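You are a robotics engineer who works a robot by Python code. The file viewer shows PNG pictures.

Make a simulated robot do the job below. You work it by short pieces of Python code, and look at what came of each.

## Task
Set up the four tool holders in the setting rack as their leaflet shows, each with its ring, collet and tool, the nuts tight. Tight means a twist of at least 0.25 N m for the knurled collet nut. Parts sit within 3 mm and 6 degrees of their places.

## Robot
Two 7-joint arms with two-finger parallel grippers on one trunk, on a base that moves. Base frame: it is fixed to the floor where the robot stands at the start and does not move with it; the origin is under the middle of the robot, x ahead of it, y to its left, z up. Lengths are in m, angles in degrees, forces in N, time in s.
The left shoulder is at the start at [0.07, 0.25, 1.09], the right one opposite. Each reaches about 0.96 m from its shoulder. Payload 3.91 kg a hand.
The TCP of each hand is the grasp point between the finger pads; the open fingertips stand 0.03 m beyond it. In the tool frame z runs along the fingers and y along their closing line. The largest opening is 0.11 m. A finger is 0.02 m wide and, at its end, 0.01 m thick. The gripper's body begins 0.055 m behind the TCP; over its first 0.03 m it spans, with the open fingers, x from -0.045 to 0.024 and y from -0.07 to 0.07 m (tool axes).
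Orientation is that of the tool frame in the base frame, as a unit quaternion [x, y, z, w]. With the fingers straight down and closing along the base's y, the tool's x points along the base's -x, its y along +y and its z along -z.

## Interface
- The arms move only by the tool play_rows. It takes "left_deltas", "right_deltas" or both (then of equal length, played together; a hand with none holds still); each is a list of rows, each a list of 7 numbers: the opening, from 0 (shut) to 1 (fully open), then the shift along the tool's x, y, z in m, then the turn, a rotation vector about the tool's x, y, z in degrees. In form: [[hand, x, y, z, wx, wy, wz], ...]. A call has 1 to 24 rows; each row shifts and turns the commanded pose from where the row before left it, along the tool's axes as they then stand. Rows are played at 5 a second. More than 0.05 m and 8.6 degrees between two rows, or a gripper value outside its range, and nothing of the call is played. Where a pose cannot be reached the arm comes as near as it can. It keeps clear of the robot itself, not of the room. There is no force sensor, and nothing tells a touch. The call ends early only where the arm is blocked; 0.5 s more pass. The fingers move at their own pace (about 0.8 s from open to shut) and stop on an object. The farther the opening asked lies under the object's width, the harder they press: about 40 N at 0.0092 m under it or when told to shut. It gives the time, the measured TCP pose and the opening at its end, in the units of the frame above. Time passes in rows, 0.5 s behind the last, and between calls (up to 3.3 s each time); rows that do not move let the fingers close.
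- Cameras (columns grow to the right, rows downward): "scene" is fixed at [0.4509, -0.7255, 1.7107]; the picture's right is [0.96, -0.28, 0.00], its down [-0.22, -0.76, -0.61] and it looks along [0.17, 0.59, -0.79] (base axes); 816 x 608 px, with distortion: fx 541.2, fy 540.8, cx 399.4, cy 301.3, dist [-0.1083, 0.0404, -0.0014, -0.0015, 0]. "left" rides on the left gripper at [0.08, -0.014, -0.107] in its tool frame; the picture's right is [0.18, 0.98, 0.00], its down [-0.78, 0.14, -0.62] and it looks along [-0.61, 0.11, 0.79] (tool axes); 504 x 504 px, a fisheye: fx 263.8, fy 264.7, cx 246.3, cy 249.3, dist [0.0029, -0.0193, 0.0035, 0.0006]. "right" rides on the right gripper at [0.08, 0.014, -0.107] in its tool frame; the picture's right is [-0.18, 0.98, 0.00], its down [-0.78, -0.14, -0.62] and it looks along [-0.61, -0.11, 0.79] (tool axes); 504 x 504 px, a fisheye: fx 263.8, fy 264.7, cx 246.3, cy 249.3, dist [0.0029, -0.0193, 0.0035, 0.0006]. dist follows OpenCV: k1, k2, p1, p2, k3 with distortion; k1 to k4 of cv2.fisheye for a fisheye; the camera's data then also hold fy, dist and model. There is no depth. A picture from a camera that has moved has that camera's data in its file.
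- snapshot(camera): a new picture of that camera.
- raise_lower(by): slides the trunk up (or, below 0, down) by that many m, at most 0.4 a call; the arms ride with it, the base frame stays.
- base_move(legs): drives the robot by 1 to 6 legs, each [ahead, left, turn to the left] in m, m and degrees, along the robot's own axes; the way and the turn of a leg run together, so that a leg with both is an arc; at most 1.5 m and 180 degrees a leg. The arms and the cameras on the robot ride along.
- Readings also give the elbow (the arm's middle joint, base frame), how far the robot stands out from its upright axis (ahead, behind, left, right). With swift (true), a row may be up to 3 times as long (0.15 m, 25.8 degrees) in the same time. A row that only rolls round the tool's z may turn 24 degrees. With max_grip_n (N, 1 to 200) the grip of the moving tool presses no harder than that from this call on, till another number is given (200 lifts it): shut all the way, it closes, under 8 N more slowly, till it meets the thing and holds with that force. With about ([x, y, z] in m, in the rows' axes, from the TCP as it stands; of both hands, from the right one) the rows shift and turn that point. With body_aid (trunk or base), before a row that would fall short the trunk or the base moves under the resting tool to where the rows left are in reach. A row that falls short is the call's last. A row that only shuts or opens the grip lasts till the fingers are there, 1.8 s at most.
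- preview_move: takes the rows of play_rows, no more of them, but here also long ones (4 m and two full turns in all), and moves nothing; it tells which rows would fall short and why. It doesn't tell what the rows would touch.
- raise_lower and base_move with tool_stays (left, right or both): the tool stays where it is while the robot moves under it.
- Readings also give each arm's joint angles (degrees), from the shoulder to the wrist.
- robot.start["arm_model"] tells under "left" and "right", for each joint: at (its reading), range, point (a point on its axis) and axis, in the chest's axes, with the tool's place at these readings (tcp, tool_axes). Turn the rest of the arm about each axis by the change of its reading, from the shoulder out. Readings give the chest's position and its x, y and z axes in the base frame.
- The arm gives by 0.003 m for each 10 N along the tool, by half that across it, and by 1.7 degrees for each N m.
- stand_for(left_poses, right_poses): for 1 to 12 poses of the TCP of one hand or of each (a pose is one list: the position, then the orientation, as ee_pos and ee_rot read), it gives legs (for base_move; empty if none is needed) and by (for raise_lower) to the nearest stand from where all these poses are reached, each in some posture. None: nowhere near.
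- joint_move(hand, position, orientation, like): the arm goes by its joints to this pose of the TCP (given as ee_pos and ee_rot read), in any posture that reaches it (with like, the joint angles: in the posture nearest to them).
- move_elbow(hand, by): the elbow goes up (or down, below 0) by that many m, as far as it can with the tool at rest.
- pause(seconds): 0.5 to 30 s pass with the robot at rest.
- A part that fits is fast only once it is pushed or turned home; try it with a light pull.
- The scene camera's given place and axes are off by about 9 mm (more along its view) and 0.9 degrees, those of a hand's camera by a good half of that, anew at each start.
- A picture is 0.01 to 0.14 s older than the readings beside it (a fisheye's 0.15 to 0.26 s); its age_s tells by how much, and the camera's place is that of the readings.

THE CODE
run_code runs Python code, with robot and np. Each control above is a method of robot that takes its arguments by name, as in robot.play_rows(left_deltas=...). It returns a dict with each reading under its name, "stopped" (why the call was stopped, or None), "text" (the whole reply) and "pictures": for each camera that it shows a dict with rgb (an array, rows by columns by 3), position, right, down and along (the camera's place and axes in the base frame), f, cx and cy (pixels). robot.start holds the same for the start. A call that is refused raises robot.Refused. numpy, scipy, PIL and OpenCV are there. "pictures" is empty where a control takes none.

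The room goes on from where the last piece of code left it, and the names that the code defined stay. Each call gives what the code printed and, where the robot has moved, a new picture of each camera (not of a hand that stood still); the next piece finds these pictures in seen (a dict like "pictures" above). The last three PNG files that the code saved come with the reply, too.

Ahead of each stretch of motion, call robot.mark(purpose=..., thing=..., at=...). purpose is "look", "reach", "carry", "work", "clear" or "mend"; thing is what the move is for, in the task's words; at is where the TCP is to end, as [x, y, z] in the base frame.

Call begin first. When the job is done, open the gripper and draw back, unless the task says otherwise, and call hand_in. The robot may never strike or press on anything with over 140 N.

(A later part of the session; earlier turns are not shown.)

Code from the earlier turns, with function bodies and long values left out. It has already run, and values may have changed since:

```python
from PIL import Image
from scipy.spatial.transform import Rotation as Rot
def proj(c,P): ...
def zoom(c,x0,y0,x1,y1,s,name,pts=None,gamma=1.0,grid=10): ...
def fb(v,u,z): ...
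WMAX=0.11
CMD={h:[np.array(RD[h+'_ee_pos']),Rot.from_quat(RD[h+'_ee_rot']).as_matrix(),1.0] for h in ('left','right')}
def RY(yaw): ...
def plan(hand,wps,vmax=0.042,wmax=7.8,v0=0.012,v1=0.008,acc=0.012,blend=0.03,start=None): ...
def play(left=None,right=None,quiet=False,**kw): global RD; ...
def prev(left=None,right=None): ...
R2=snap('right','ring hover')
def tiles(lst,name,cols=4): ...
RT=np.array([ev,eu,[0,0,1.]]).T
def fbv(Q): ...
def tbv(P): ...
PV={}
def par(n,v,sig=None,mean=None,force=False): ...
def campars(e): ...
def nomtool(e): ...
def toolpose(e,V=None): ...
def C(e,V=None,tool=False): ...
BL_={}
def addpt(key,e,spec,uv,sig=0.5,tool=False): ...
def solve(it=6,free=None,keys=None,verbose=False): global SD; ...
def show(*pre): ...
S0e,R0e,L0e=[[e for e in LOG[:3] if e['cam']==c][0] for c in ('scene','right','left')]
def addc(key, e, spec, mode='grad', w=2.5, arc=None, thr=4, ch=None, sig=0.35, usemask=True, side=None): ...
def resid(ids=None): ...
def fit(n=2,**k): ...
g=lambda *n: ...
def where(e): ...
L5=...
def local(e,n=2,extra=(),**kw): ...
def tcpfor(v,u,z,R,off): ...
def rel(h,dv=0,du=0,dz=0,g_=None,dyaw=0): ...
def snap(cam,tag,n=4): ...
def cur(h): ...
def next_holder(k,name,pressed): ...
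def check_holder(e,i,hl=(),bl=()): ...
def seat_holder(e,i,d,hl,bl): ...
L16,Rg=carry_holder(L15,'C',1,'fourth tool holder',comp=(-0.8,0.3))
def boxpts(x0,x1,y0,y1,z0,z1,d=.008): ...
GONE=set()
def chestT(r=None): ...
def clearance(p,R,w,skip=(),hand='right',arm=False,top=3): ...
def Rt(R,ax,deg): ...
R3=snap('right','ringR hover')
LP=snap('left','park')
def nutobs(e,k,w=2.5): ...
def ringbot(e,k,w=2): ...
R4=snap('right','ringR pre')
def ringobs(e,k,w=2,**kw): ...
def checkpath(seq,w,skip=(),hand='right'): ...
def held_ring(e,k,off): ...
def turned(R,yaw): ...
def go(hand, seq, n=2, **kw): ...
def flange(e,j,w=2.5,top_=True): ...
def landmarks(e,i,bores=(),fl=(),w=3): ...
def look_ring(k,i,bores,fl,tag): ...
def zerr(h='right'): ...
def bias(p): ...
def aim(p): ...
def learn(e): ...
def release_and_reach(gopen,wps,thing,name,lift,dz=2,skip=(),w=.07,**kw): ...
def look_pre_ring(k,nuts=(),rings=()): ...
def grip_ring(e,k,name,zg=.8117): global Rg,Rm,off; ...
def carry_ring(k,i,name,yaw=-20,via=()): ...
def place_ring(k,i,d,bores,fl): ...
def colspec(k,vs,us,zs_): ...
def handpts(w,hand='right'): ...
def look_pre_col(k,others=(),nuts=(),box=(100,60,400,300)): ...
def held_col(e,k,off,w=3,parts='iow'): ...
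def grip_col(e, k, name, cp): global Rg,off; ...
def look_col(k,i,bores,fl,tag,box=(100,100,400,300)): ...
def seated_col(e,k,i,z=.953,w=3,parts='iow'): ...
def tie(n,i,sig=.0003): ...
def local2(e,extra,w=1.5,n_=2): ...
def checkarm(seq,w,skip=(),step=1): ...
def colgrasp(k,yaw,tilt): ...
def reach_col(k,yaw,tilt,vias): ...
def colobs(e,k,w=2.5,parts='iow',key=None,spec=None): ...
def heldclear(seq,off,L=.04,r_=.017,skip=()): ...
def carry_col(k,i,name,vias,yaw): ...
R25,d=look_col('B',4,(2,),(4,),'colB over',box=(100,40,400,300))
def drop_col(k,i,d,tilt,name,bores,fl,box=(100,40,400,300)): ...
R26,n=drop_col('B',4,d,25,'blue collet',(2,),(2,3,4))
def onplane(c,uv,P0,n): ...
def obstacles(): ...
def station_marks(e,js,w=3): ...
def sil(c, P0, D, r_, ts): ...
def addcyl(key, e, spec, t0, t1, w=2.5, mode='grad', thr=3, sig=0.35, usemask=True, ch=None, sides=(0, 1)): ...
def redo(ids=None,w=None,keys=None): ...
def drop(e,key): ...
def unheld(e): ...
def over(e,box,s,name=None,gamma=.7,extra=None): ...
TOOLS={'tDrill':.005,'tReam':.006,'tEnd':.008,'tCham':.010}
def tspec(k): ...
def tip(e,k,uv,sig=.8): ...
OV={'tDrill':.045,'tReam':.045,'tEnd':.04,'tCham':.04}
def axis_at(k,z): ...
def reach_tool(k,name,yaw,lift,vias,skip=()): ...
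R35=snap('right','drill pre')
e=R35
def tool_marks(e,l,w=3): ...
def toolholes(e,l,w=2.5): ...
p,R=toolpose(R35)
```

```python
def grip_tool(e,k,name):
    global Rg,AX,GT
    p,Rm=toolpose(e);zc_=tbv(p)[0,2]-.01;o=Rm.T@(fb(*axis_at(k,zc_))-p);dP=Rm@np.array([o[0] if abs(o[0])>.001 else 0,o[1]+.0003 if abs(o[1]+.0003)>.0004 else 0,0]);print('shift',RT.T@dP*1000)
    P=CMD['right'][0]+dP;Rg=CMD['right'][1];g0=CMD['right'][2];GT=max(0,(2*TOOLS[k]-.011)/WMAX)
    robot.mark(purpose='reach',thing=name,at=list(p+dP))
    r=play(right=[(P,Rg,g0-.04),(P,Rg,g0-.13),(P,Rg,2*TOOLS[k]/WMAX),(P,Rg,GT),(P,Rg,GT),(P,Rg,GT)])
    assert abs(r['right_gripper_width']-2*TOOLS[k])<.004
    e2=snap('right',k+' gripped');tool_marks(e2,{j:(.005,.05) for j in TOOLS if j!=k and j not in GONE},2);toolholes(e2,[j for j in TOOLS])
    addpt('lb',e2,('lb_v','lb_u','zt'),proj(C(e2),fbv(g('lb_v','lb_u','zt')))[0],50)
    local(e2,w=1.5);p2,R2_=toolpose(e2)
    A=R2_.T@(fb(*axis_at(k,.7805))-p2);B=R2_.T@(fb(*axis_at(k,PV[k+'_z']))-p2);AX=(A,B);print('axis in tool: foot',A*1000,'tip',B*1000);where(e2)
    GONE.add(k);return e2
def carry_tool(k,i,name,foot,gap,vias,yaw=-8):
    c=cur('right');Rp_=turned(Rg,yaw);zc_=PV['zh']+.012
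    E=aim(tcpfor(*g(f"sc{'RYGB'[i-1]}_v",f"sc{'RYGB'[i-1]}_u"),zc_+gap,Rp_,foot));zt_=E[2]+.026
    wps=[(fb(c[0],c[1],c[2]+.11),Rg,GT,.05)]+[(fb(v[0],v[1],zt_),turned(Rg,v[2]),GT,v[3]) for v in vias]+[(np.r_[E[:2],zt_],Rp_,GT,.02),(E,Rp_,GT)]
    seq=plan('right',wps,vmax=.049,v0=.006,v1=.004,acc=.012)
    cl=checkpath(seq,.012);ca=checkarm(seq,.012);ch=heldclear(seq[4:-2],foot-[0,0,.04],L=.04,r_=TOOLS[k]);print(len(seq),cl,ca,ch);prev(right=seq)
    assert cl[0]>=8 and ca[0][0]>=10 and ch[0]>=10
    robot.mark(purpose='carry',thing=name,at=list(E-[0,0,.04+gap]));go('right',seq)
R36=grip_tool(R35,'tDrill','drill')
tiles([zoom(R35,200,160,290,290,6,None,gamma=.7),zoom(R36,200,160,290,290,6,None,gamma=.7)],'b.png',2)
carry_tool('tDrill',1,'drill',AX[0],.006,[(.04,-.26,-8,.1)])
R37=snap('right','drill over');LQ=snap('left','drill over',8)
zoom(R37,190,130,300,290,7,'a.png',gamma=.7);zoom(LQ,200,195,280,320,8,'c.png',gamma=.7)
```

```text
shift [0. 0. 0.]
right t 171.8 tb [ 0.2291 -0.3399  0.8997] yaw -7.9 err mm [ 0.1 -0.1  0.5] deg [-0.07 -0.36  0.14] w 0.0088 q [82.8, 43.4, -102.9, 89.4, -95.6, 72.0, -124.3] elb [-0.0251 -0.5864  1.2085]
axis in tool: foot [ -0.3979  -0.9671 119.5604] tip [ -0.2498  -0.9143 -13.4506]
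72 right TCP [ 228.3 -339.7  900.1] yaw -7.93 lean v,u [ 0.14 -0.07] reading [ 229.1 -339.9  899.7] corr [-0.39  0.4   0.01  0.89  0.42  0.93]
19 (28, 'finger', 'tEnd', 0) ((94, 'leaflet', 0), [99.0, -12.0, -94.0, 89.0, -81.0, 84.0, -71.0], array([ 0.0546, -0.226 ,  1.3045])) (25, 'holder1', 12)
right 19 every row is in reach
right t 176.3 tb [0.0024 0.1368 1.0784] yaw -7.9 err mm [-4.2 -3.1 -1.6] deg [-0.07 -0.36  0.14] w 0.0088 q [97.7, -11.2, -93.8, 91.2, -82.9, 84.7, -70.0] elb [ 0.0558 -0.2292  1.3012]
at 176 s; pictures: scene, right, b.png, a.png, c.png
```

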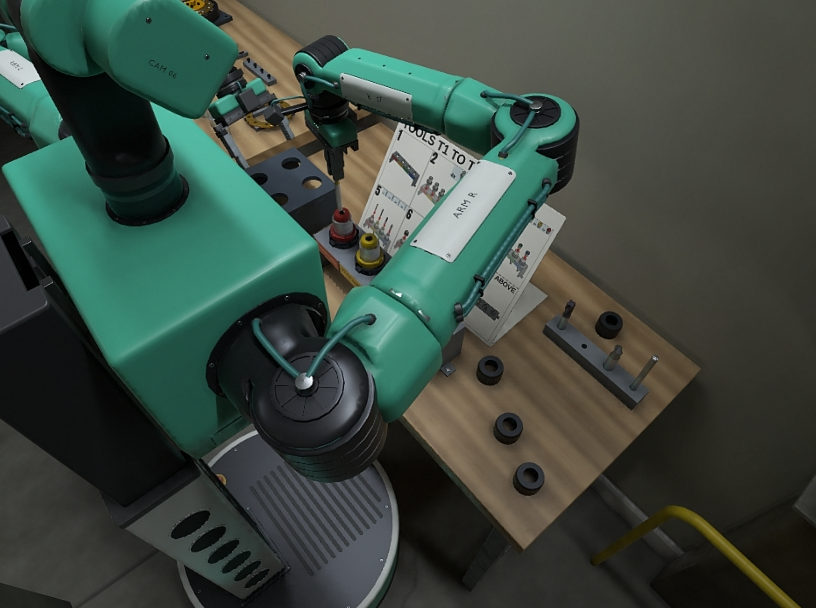

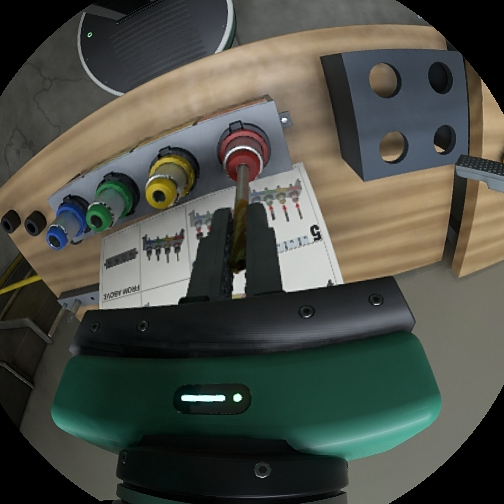

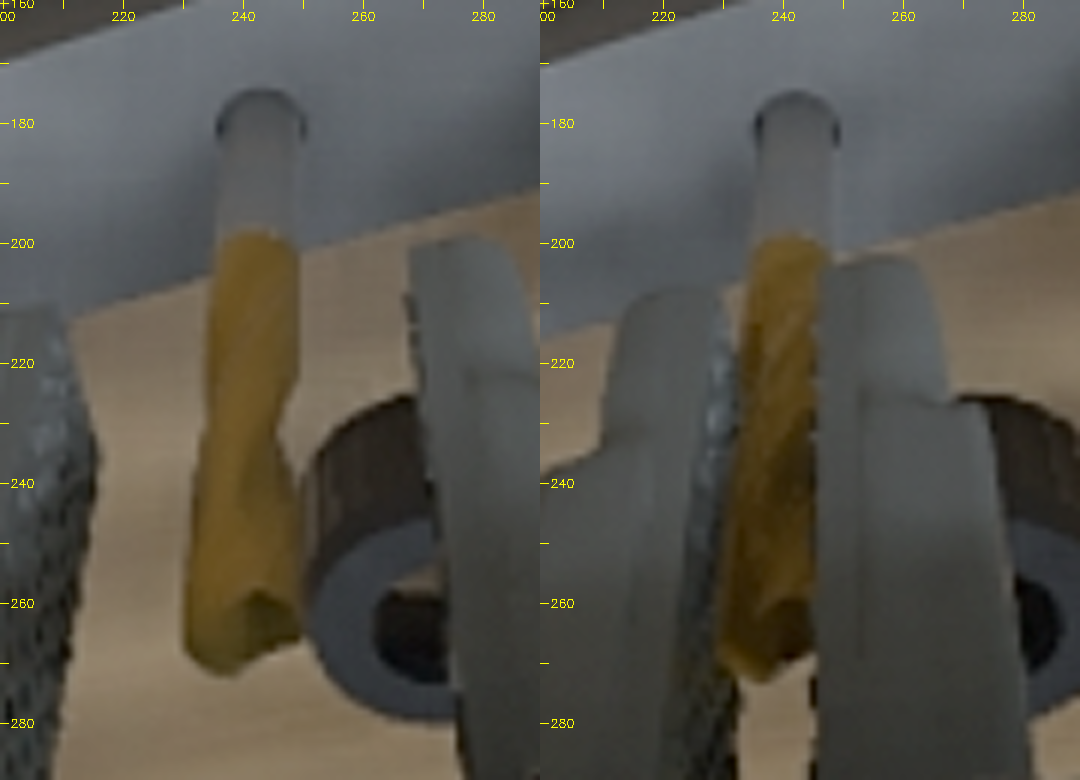

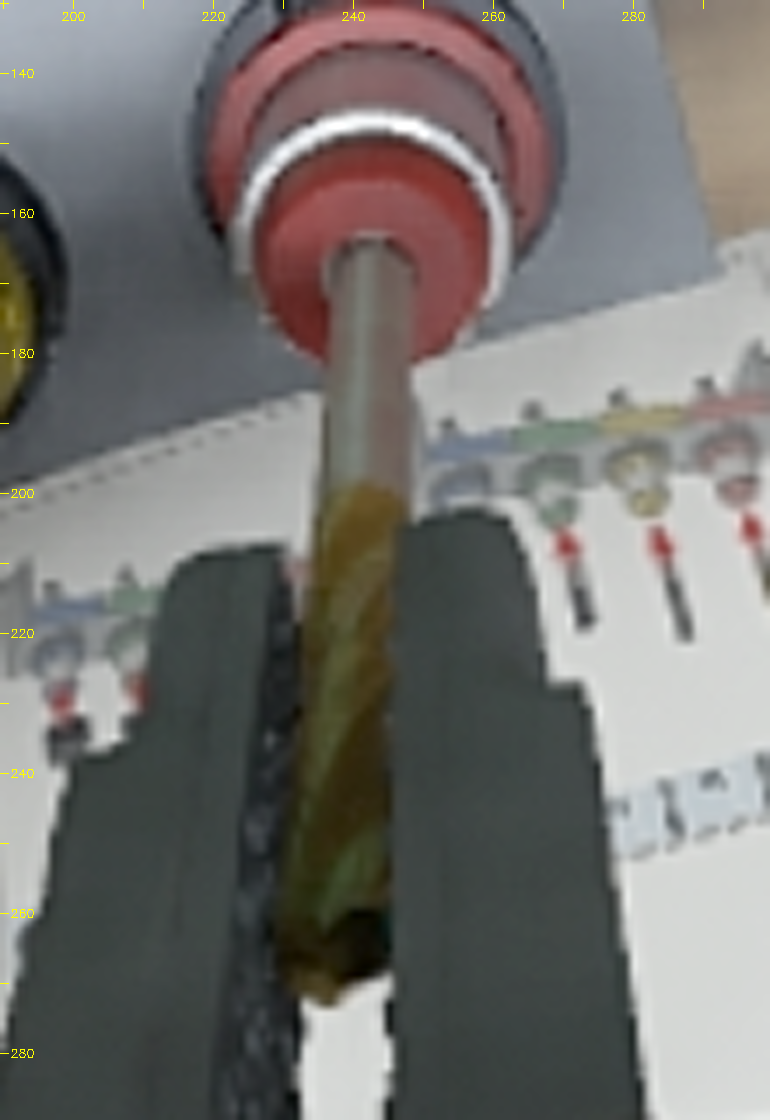

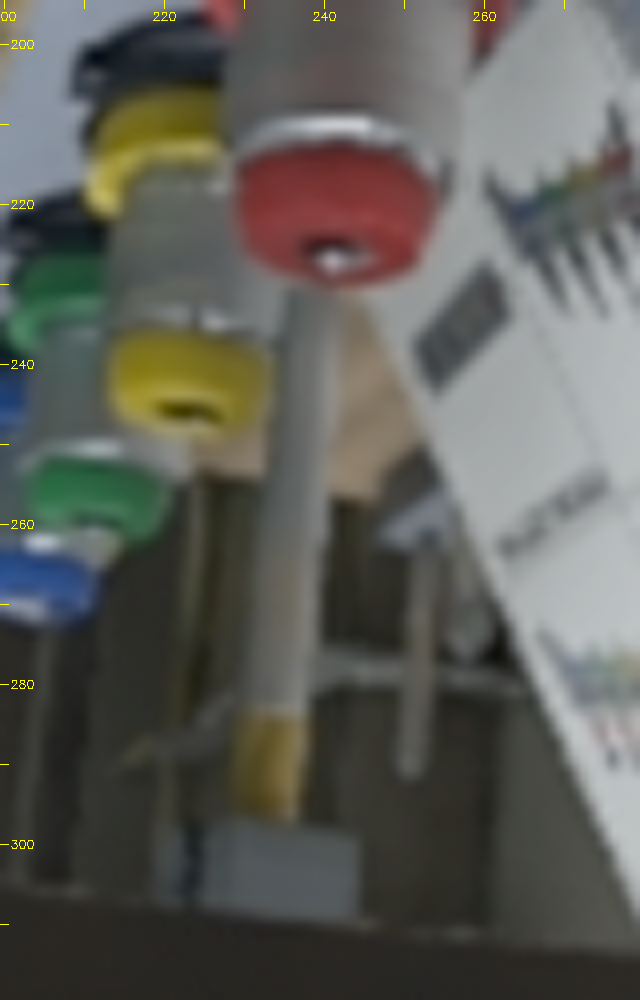

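```python
print(R37['id'],LQ['id'],LP['id'])
print([k for k in BL_ if k[0]==R37['id']],[k for k in BL_ if k[0]==LQ['id']],[k for k in BL_ if k[0]==LP['id']])
where(R37);where(LQ);where(LP)
a=zoom(R37,170,90,330,290,5,None,gamma=.7)
b=zoom(LQ,190,160,290,285,8,None,gamma=.7)
Image.fromarray(np.hstack([a,b])).save('a.png')
Image.fromarray(np.hstack([R37['rgb'],LQ['rgb']])).save('b.png')
show('scR')
```

```text
73 74 29
[(73, 'read')] [(74, 'read')] [(29, 'read'), (29, 'rim1'), (29, 'rim2'), (29, 'rim3'), (29, 'rim4')]
73 right TCP [   2.   139.  1077.6] yaw -7.74 lean v,u [ 0.27 -0.09] reading [   2.4  136.8 1078.4] corr [0. 0. 0. 0. 0. 0.]
74 left TCP [ -49.8  320.1 1049.5] yaw -79.89 lean v,u [  5.63 -30.8 ] reading [ -48.   320.9 1048.2] corr [0. 0. 0. 0. 0. 0.]
29 left TCP [ -49.4  320.4 1050.2] yaw -79.71 lean v,u [  5.74 -30.76] reading [ -48.8  321.  1050.5] corr [ 0.28  0.87 -0.17  0.55  0.63  2.22]
scR_v=4.47(0.00) scR_u=136.92(0.00) scR_z=953.75(0.00)
at 176 s; pictures: a.png, b.png
```

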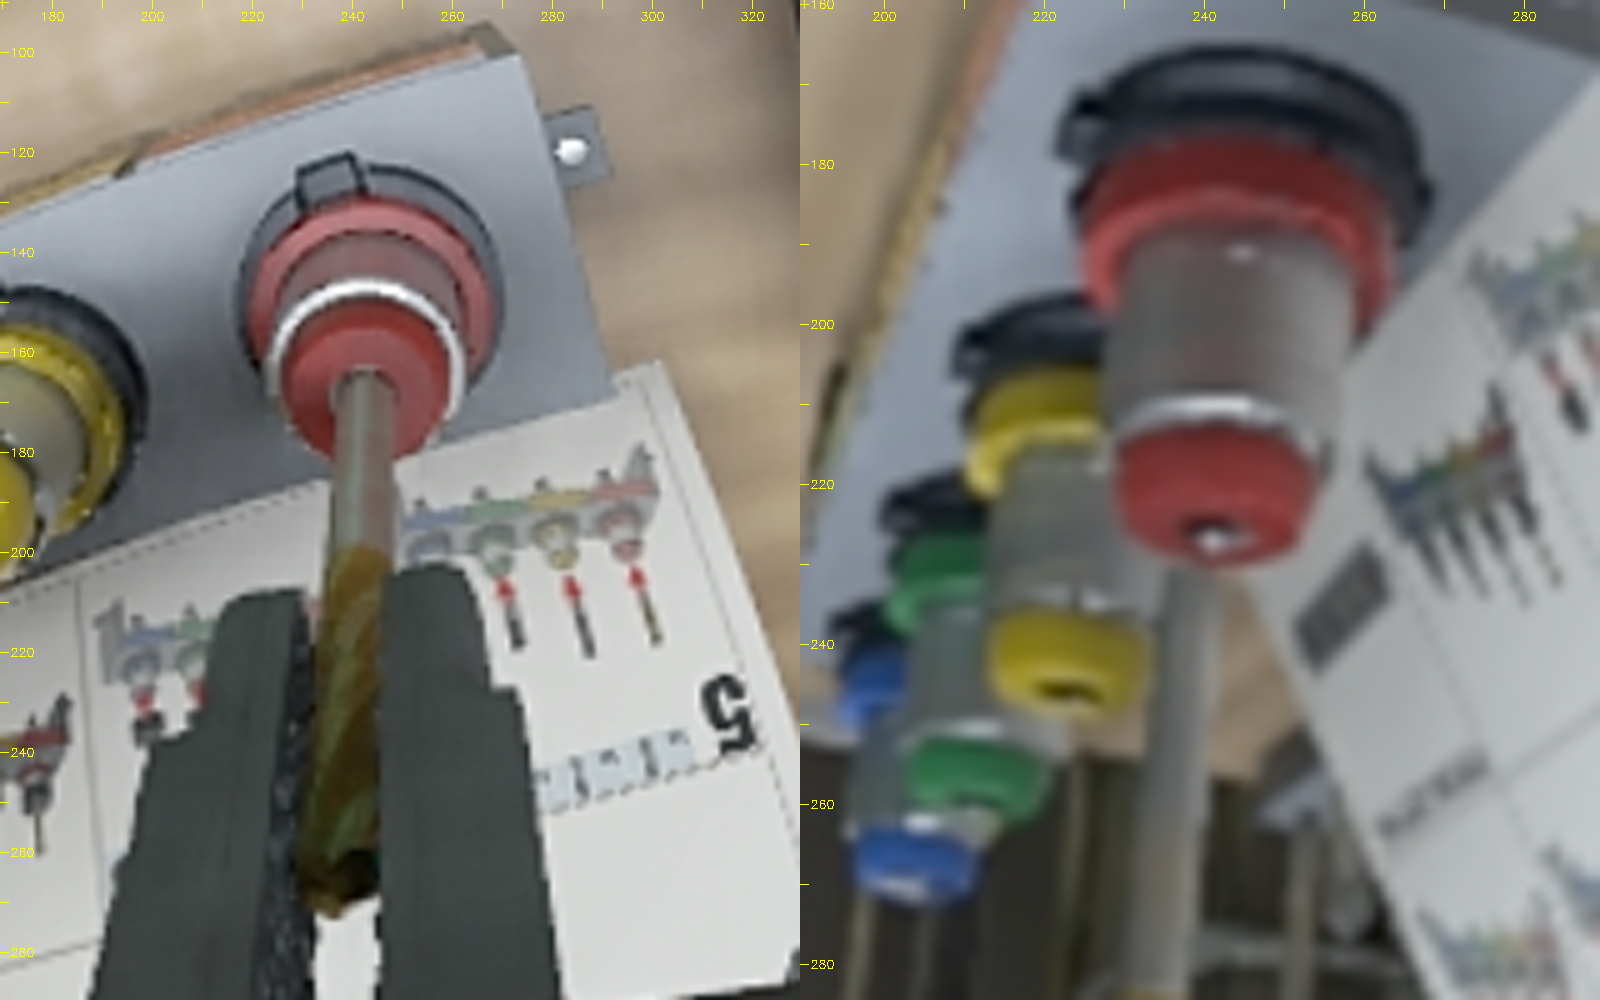

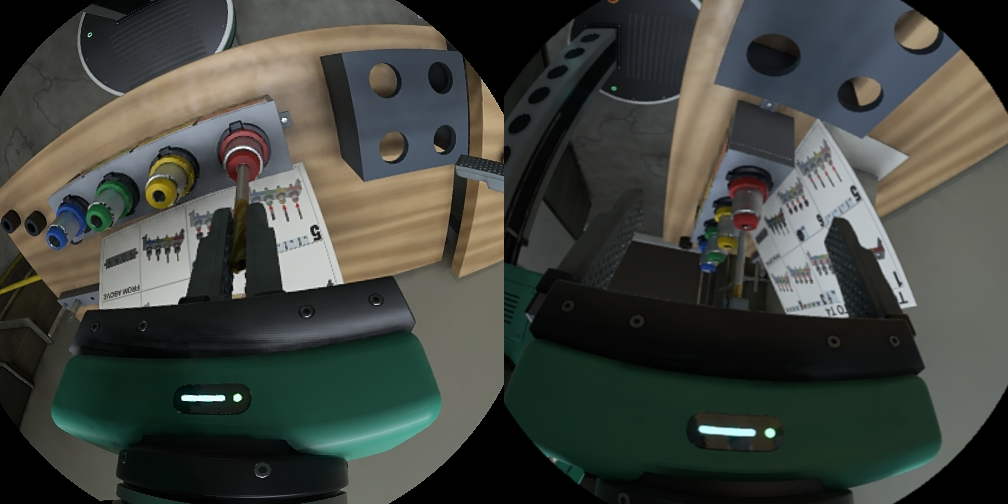

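```python
e=R37
station_marks(e,[1,2,3],w=3);local(e,w=1.5);where(e);resid([e['id']])
e=LQ
for i in range(6): PV[f"e{e['id']}_{i}"]=PV[f"e{e['id']}_{i}"]
# start LQ from LP's pose
pL,RL=toolpose(LP);p0,R0_=nomtool(LQ);LQ['nt']=(p0,R0_)
d=np.r_[pL-p0,Rot.from_matrix(RL@R0_.T).as_rotvec()]
for i in range(6): PV[f"e{LQ['id']}_{i}"]=d[i]
station_marks(LQ,[1,2],w=2);local(LQ,w=1.5);where(LQ);resid([LQ['id']])
p,R=toolpose(R37);A=tbv(p+R@AX[0])[0];B=tbv(p+R@AX[1])[0];print('pred foot',A*1000,'tip',B*1000)
D=(B-A)/(B-A)[2]
for n_,v_ in zip(['hv','hu','hlv','hlu'],[A[0],A[1],D[0],D[1]]): par('hd_'+n_,v_,force=True)
spec=('hd_hv','hd_hu',float(A[2]),'hd_hlv','hd_hlu','tDrill_r')
print(addcyl('heldc',R37,spec,.008,.05,w=2.5),addcyl('heldc',LQ,spec,.012,.07,w=2.5))
a=over(R37,(200,110,290,235),8);b=over(LQ,(190,170,290,295),8)
Image.fromarray(np.hstack([a,b])).save('a.png')
```

```text
73 right TCP [   1.7  139.6 1077.8] yaw -7.83 lean v,u [ 0.3  -0.31] reading [   2.4  136.8 1078.4] corr [-0.53  0.51  0.22 -3.33 -1.88 -1.56]
73:read n3 2.49; 73:scRi n12 0.27; 73:scRo n5 0.59; 73:scRw n16 0.60; 73:ro1 n18 0.39; 73:flb1 n13 0.30; 73:scYi n16 0.37; 73:scYo n7 0.06; 73:scYw n14 0.40; 73:ro2 n5 0.33; 73:flb2 n13 0.19; 73:scGi n16 0.41; 73:scGo n6 0.27; 73:scGw n11 0.14; 73:flb3 n15 0.22; 
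74 left TCP [ -48.8  320.1 1048.8] yaw -79.85 lean v,u [  5.73 -30.86] reading [ -48.   320.9 1048.2] corr [ 0.88  0.37 -0.71 -0.88 -1.69  1.48]
74:read n3 0.89; 74:scRi n9 0.33; 74:scRo n5 0.31; 74:scRw n9 0.45; 74:flb1 n14 0.32; 74:scYi n6 0.48; 74:scYo n4 0.67; 74:scYw n7 0.30; 74:flb2 n4 0.42; 
pred foot [  2.6042 137.9943 958.2801] tip [   1.7676  138.7803 1091.2862]
19 35
at 176 s; pictures: a.png
```

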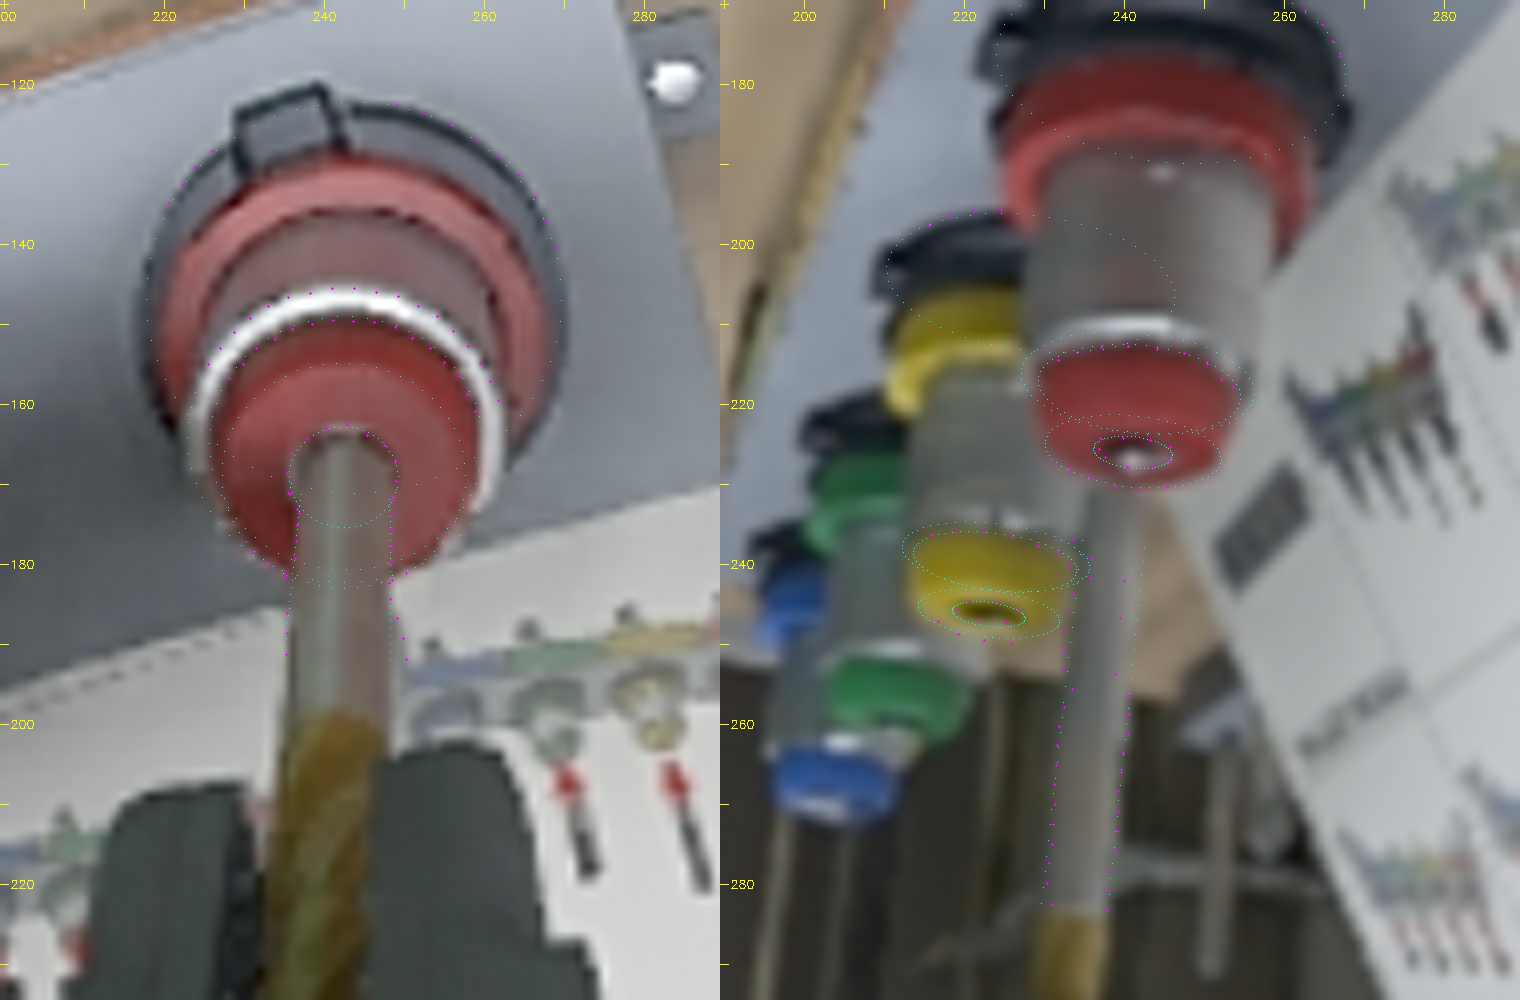

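```python
def heldfit(eR,eL,k,t0=.008,t1=.05,tl=(.012,.07),name='a.png',boxR=None,boxL=None,st=1):
    p,R=toolpose(eR);A=tbv(p+R@AX[0])[0];B=tbv(p+R@AX[1])[0];D=(B-A)/(B-A)[2];print('pred foot',A*1000,'lean',np.degrees(D[:2]))
    par('hd_hv',A[0],.002,force=True);par('hd_hu',A[1],.002,force=True);par('hd_hlv',D[0],.01,force=True);par('hd_hlu',D[1],.01,force=True);par('hd_z',A[2],.003,force=True)
    spec=('hd_hv','hd_hu',float(A[2]),'hd_hlv','hd_hlu',k+'_r');es=[e for e in (eR,eL) if e]
    for it in range(3):
        addcyl('heldc',eR,spec,t0,t1,w=2.5 if it==0 else 1.5)
        if eL: addcyl('heldc',eL,spec,*tl,w=2.5 if it==0 else 1.5)
        addc('helde',eR,('hd_hv','hd_hu','hd_z',k+'_r'),side=('near',60),w=2,thr=4,usemask=False)
        solve(4,free={'hd_hv','hd_hu','hd_hlv','hd_hlu','hd_z'},keys=[k_ for k_ in BL_ if k_[0] in [e['id'] for e in es] and k_[1].startswith('held')])
    F=np.array(g('hd_hv','hd_hu','hd_z'));S=np.array(g(*[f"sc{'RYGB'[st-1]}_{a}" for a in 'vuz']))
    print('foot',F*1000,'sd',[round(SD[n]*1000,2) for n in ('hd_hv','hd_hu','hd_z')],'lean',np.degrees(g('hd_hlv','hd_hlu')),'collet-foot',(S-F)*1000)
    ims=[]
    for e in es:
        c=proj(C(e),fbv(S))[0].astype(int);ims.append(over(e,(c[0]-45,c[1]-50,c[0]+45,c[1]+70),8))
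    Image.fromarray(np.hstack(ims)).save(name)
    for e in es: unheld(e)
    return F,S
F,S=heldfit(R37,LQ,'tDrill',t0=.004,t1=.03)
print(PV['tDrill_r'],[PV['rci'+k] for k in 'RYGB'])
```

```text
pred foot [  2.6042 137.9943 958.2801] lean [-0.3604  0.3386]
foot [  1.9057 138.2532 959.8242] sd [np.float64(0.32), np.float64(0.2), np.float64(1.16)] lean [0.2762 0.8254] collet-foot [ 2.5676 -1.3373 -6.075 ]
0.004932952574443003 [np.float64(0.006321749986634099), np.float64(0.007341147030202703), np.float64(0.009275484807819277), np.float64(0.011235224213269607)]
at 176 s; pictures: a.png
```

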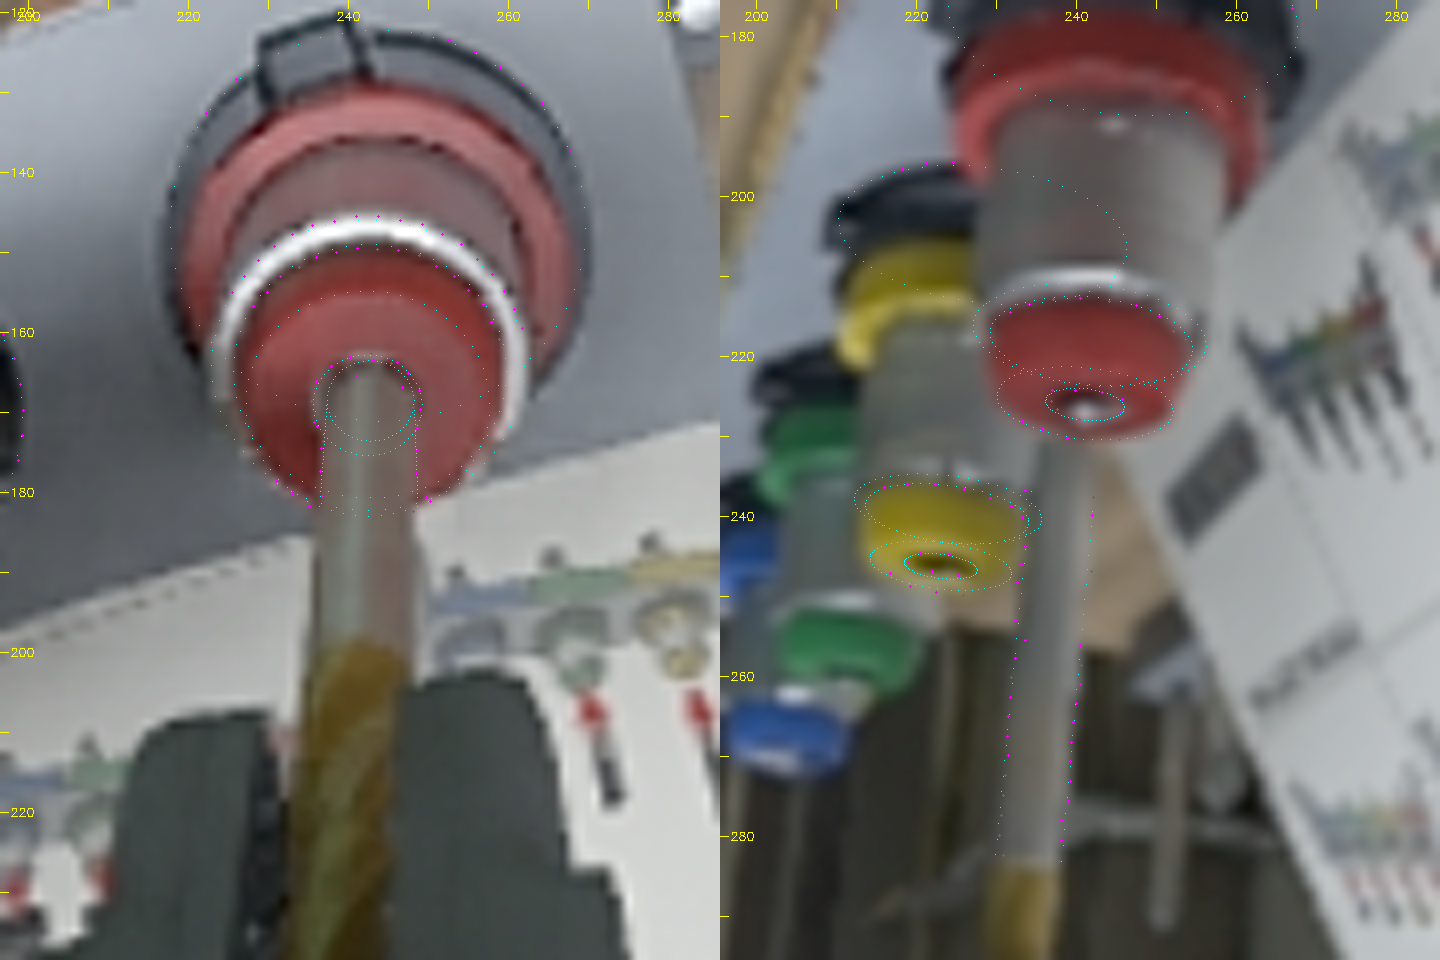

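```python
learn(R37)
z0=zerr();print(z0)
robot.mark(purpose='carry',thing='drill',at=list(fb(.004,.1369,1.078-.045)))
seq=[rel('right',1.4,-.7,-.5),rel('right',2.4,-1.2,-1.5),rel('right',2.4,-1.2,-3.5),rel('right',2.4,-1.2,-6),rel('right',2.4,-1.2,-9),rel('right',2.4,-1.2,-13),rel('right',2.4,-1.2,-17)]
go('right',seq);print(zerr())
R38=snap('right','drill in');L38=snap('left','drill in')
a=zoom(R38,170,90,330,290,5,None,gamma=.7)
b=zoom(L38,190,160,290,285,8,None,gamma=.7)
Image.fromarray(np.hstack([a,b])).save('a.png')
```

```text
bias [-4.9 -0.2 -2.2]
-1.5820107344426404
right t 178.2 tb [0.0057 0.1369 1.0621] yaw -8.0 err mm [-3.3 -1.7 -0.9] deg [-0.1  -0.13  0.03] w 0.0088 q [96.3, -11.1, -95.2, 91.0, -84.1, 83.5, -70.4] elb [ 0.0593 -0.2276  1.2923]
-0.8820107344427175
at 178 s; pictures: scene, right, a.png
```

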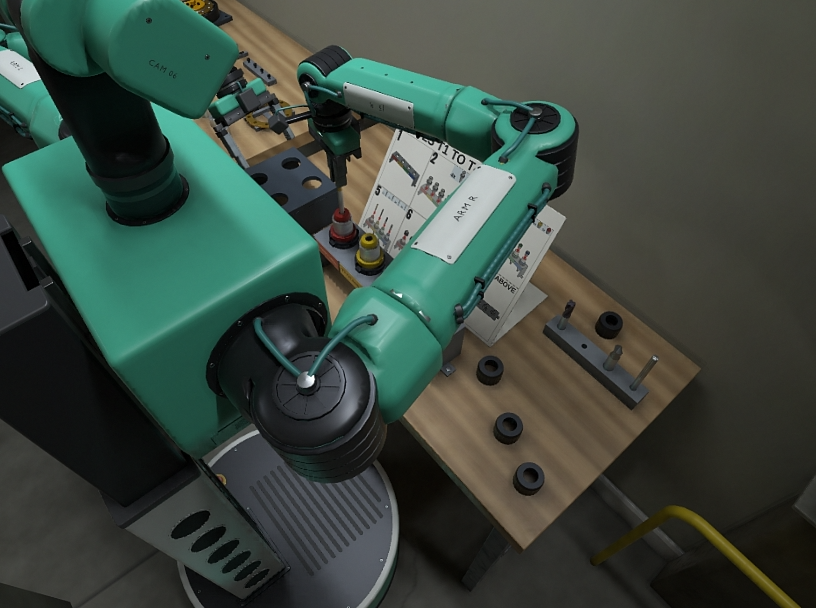

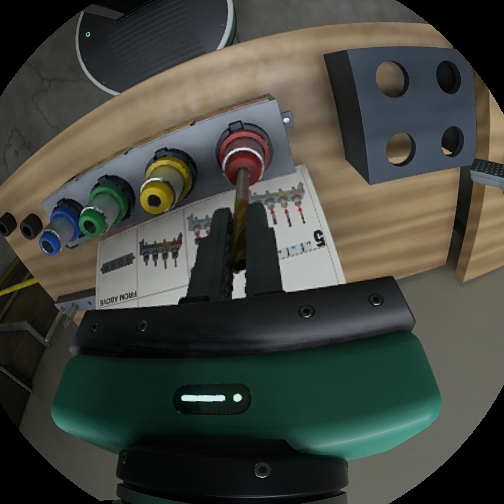

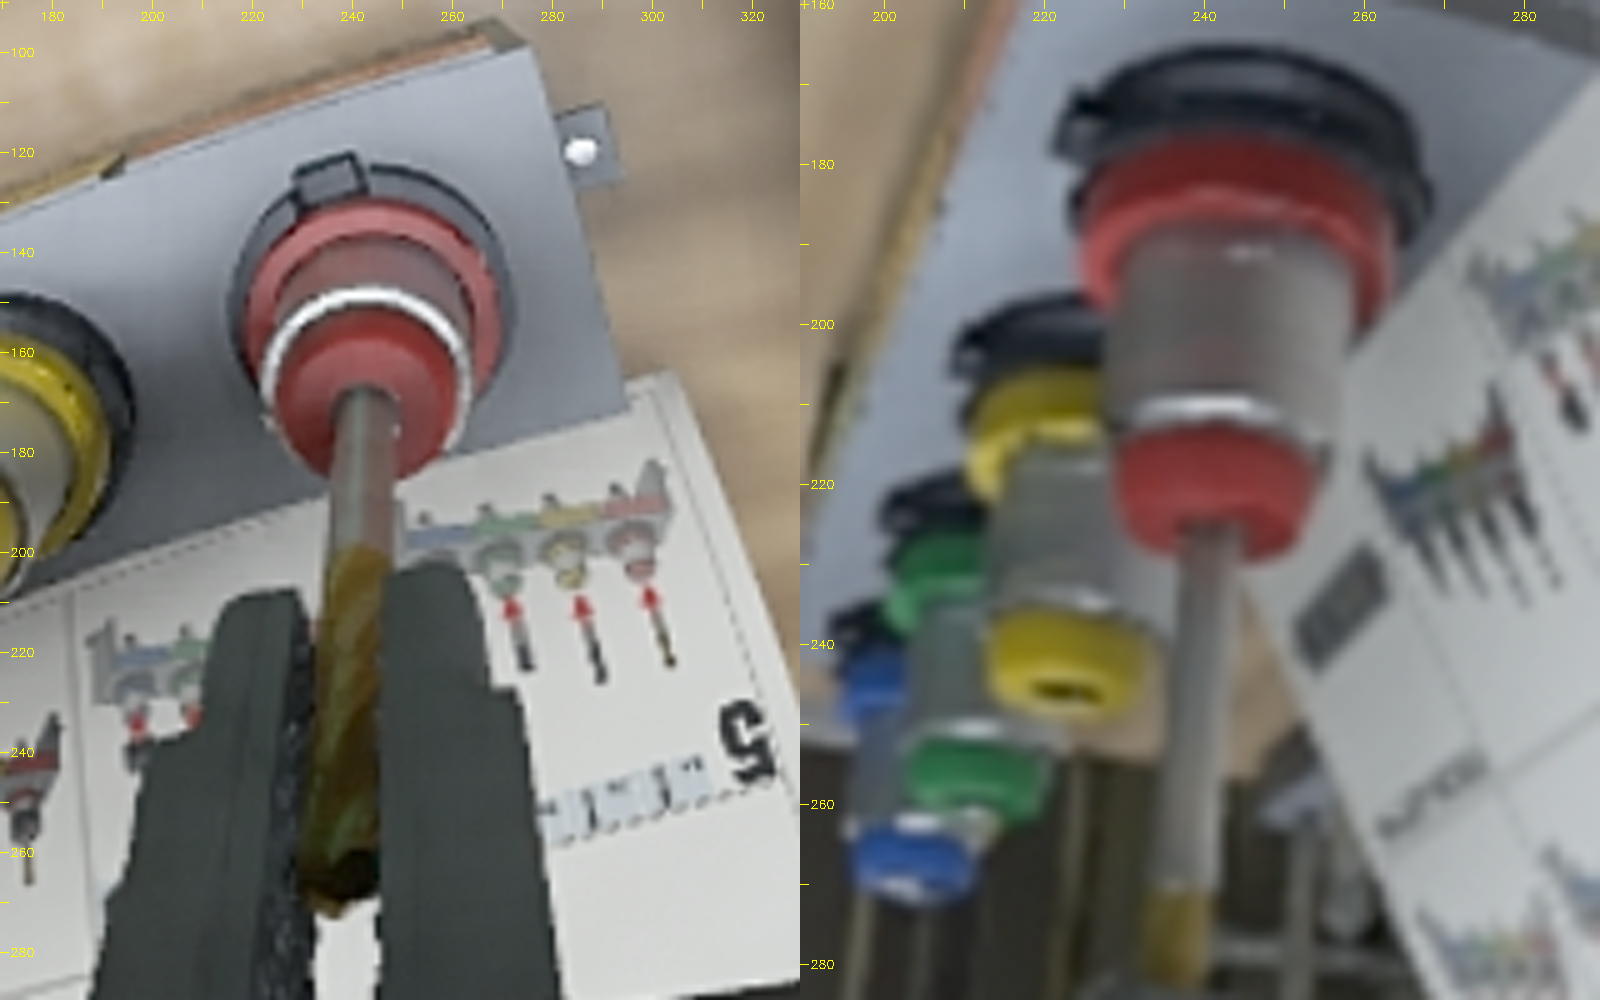

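```python
seq=[rel('right',0,0,-d) for d in (3,8,13,18,22,25,27,28.5,29.5)]
go('right',seq);print(zerr())
R39=snap('right','drill home');L39=snap('left','drill home')
a=zoom(R39,170,90,330,290,5,None,gamma=.7)
b=zoom(L39,190,160,290,285,8,None,gamma=.7)
Image.fromarray(np.hstack([a,b])).save('a.png')
station_marks(R39,[1,2,3],w=3);local(R39,w=1.5);where(R39)
```

```text
right t 180.5 tb [0.0055 0.1365 1.0332] yaw -8.0 err mm [-3.5 -2.2 -0.3] deg [-0.1  -0.13  0.03] w 0.0088 q [94.2, -11.4, -97.6, 90.8, -86.2, 81.6, -70.2] elb [ 0.06   -0.228   1.2763]
-0.2820107344427836
77 right TCP [   5.1  137.9 1032.4] yaw -7.88 lean v,u [ 0.11 -0.33] reading [   5.5  136.5 1033.2] corr [-0.9  -0.57 -0.07 -3.39 -2.37  1.66]
at 181 s; pictures: scene, right, a.png
```

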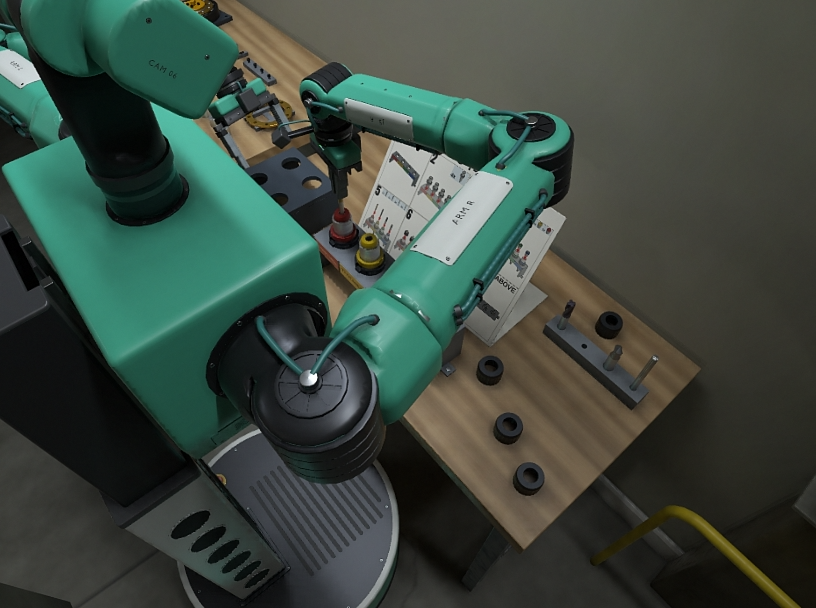

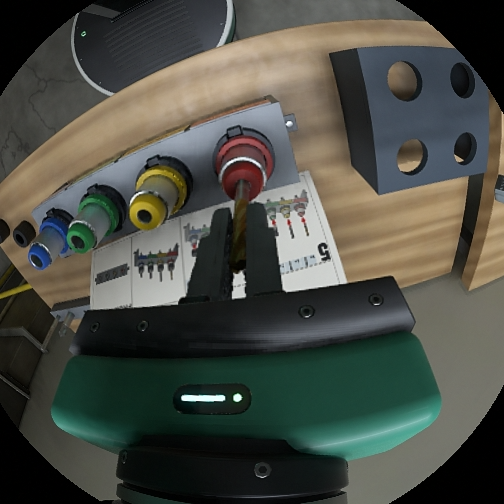

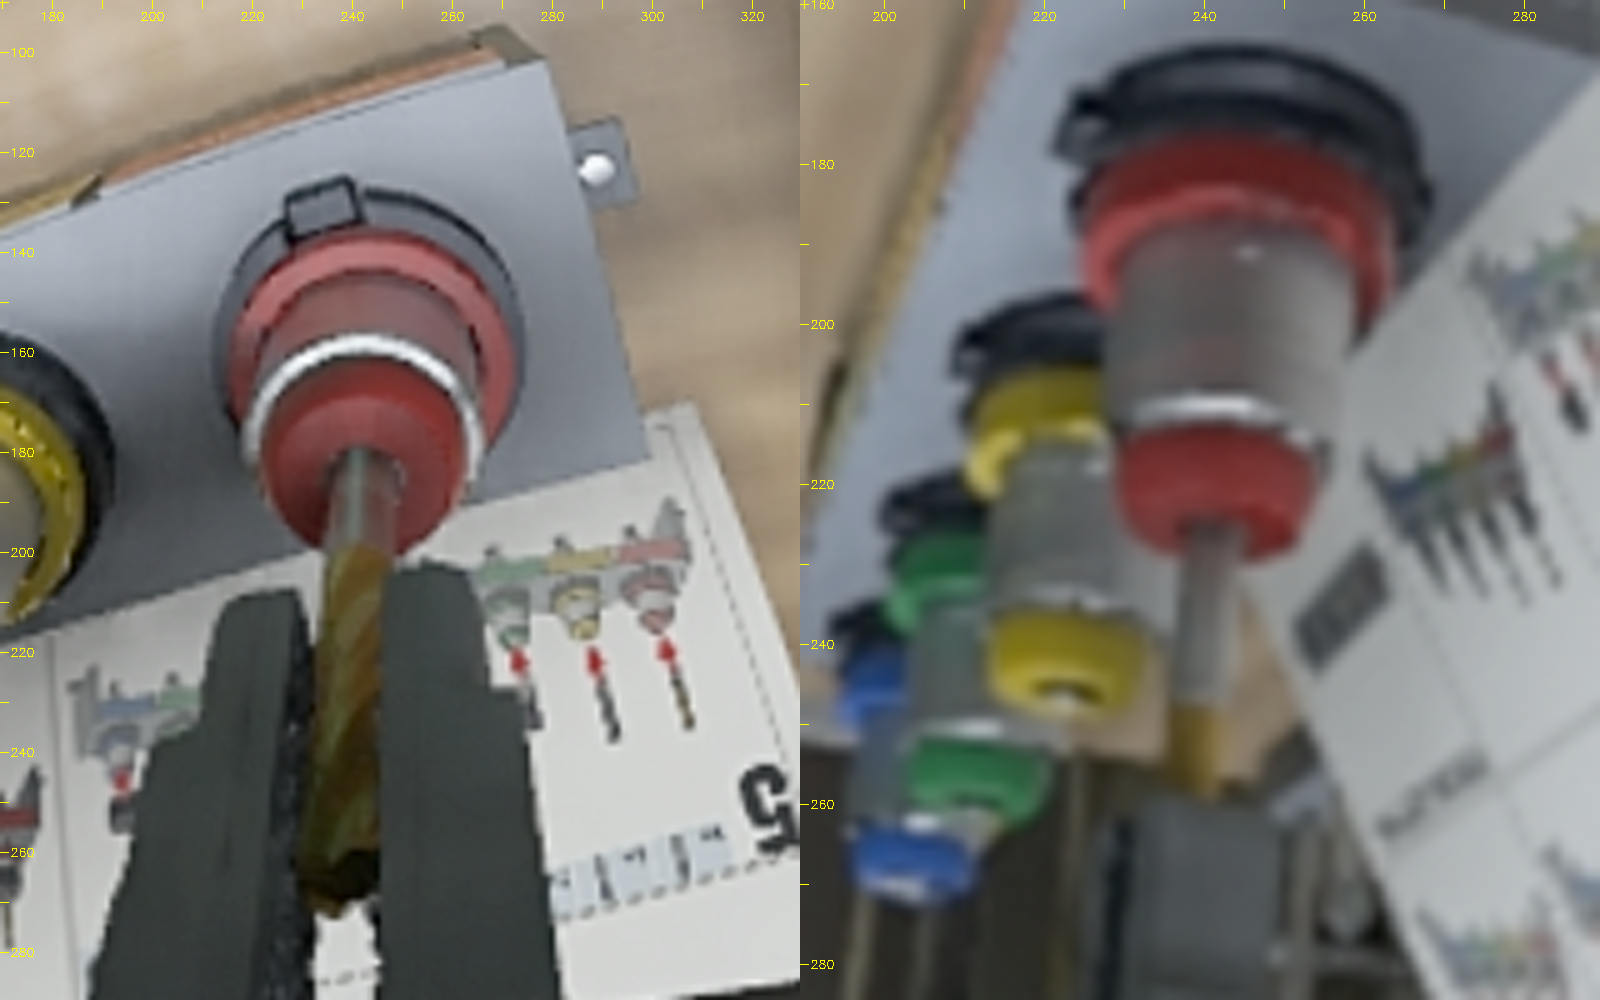

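```python
robot.mark(purpose='work',thing='drill',at=list(fb(.005,.137,1.032)))
go('right',[rel('right',0,0,-1.5),rel('right',0,0,-3)],n=1);print(zerr())
R40=snap('right','drill home');L40=snap('left','drill home')
a=zoom(R40,170,90,330,290,5,None,gamma=.7)
b=zoom(L40,190,160,290,285,8,None,gamma=.7)
Image.fromarray(np.hstack([a,b])).save('a.png')
station_marks(R40,[1,2,3],w=3);local(R40,w=1.5);where(R40)
```

```text
right t 181.2 tb [0.0057 0.1371 1.0293] yaw -7.9 err mm [-3.2 -1.5 -1.2] deg [-0.01  0.11  0.14] w 0.0088 q [93.9, -11.3, -97.8, 90.8, -86.3, 81.3, -70.3] elb [ 0.0554 -0.2276  1.2744]
-1.1820107344426845
79 right TCP [   5.1  137.8 1030.5] yaw -7.86 lean v,u [ 0.11 -0.39] reading [   5.7  137.1 1029.3] corr [ 0.19  0.71  1.02 -4.37 -5.92 -0.11]
at 181 s; pictures: scene, a.png
```

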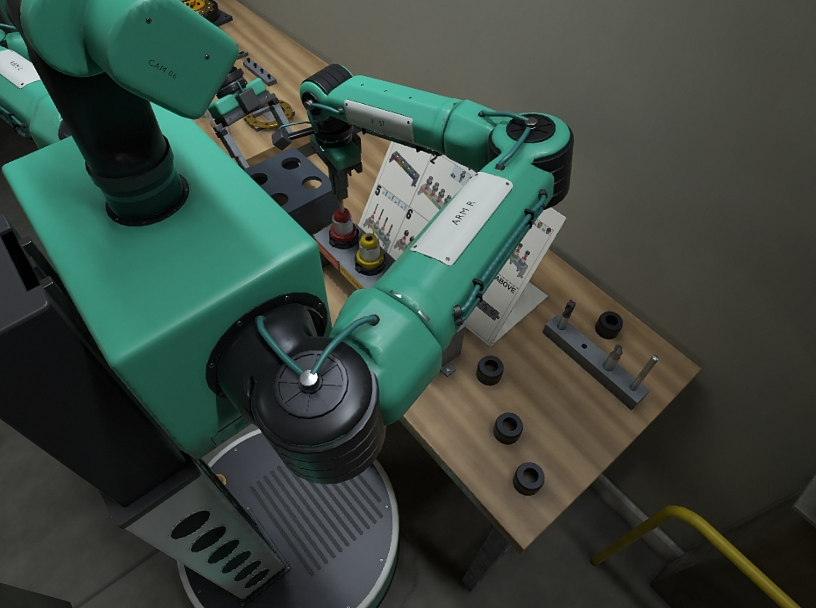

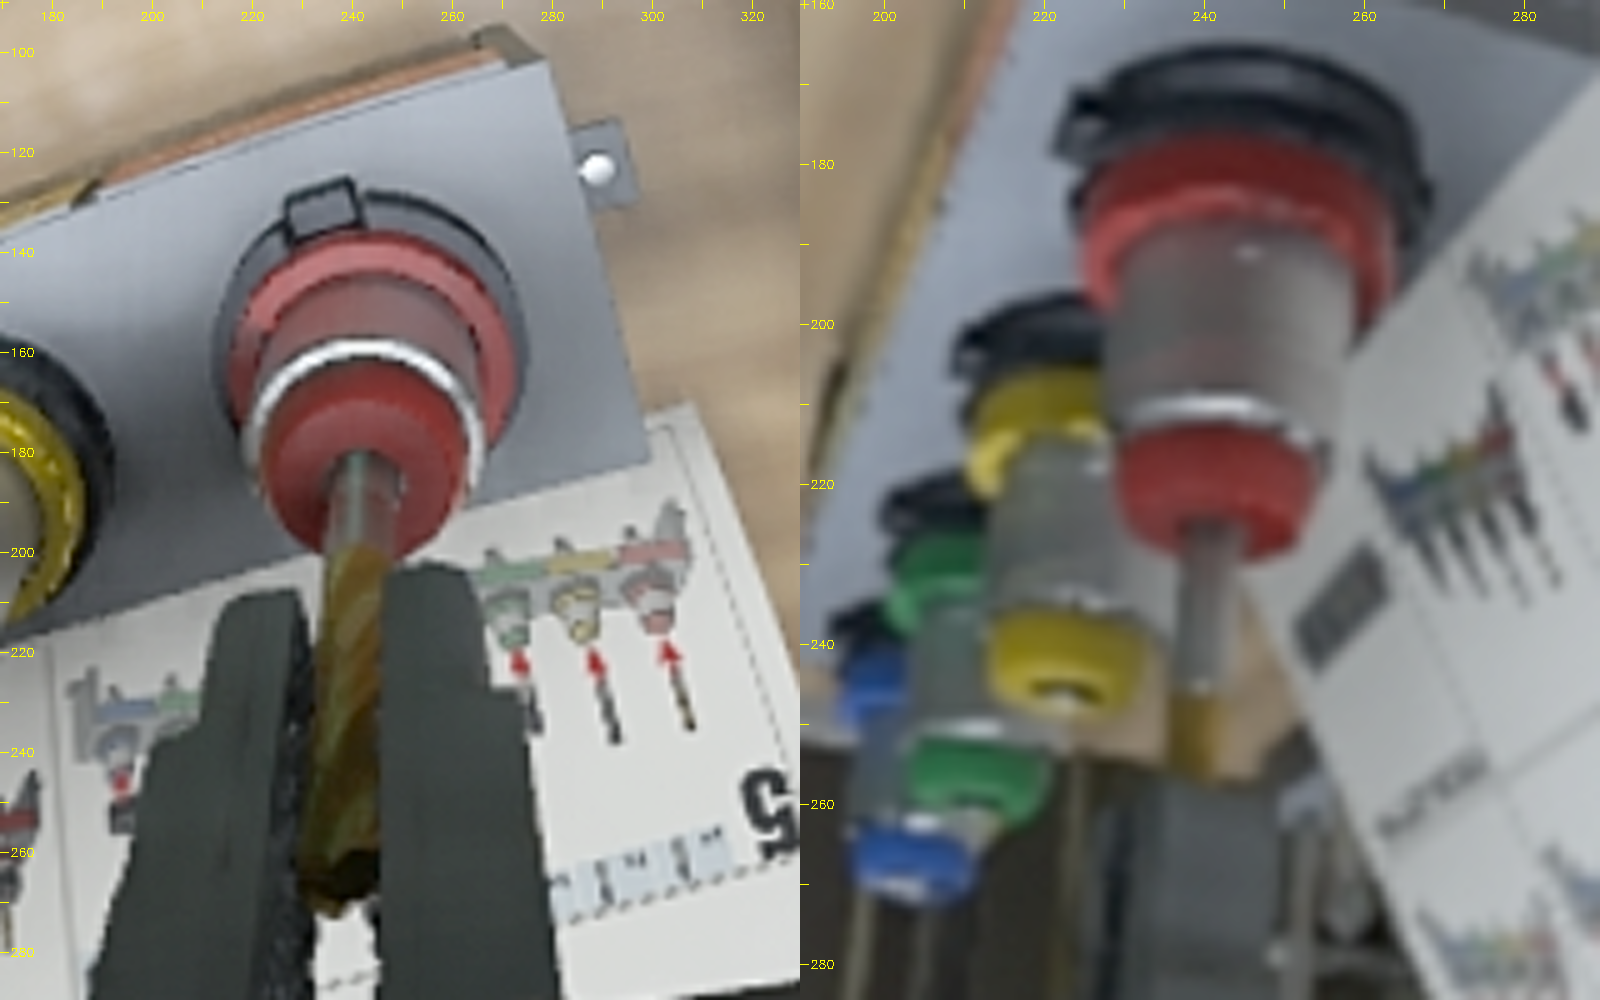

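```python
def goldedge(e,x0=236,x1=241,y0=238,y1=258):
    im=e['rgb'].astype(float)[y0:y1,x0:x1].mean(1);s=im[:,0]-im[:,2];lo=s[:3].mean();hi=np.sort(s)[-4:].mean();m=(lo+hi)/2
    i=np.argmax(s>m);return y0+i-1+(m-s[i-1])/(s[i]-s[i-1])
L41=snap('left','drill home');R41=snap('right','drill home')
station_marks(R41,[1,2,3],w=3);local(R41,w=1.5);where(R41)
for e in (L39,L40,L41):
    y=goldedge(e);print(y)
zs=np.arange(.975,.99,.001);print(np.c_[zs,proj(C(LQ),fbv(np.c_[zs*0+.0045-0.0,zs*0+.137+.005,zs]))])
```

```text
82 right TCP [   5.1  137.8 1030.5] yaw -7.86 lean v,u [ 0.11 -0.41] reading [   5.7  137.1 1029.3] corr [ 0.2   0.76  0.98 -4.63 -5.91 -0.25]
247.31527777777777
245.87583333333333
245.89083333333335
[[  0.975  240.7533 240.3308]
 [  0.976  240.6773 241.0873]
 [  0.977  240.6012 241.8454]
 [  0.978  240.5249 242.6052]
 [  0.979  240.4485 243.3665]
 [  0.98   240.372  244.1294]
 [  0.981  240.2954 244.894 ]
 [  0.982  240.2186 245.6601]
 [  0.983  240.1417 246.4278]
 [  0.984  240.0647 247.1971]
 [  0.985  239.9876 247.9679]
 [  0.986  239.9103 248.7403]
 [  0.987  239.8329 249.5142]
 [  0.988  239.7555 250.2897]
 [  0.989  239.6779 251.0667]
 [  0.99   239.6001 251.8452]]
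at 181 s; pictures: none, as the robot has not moved
```

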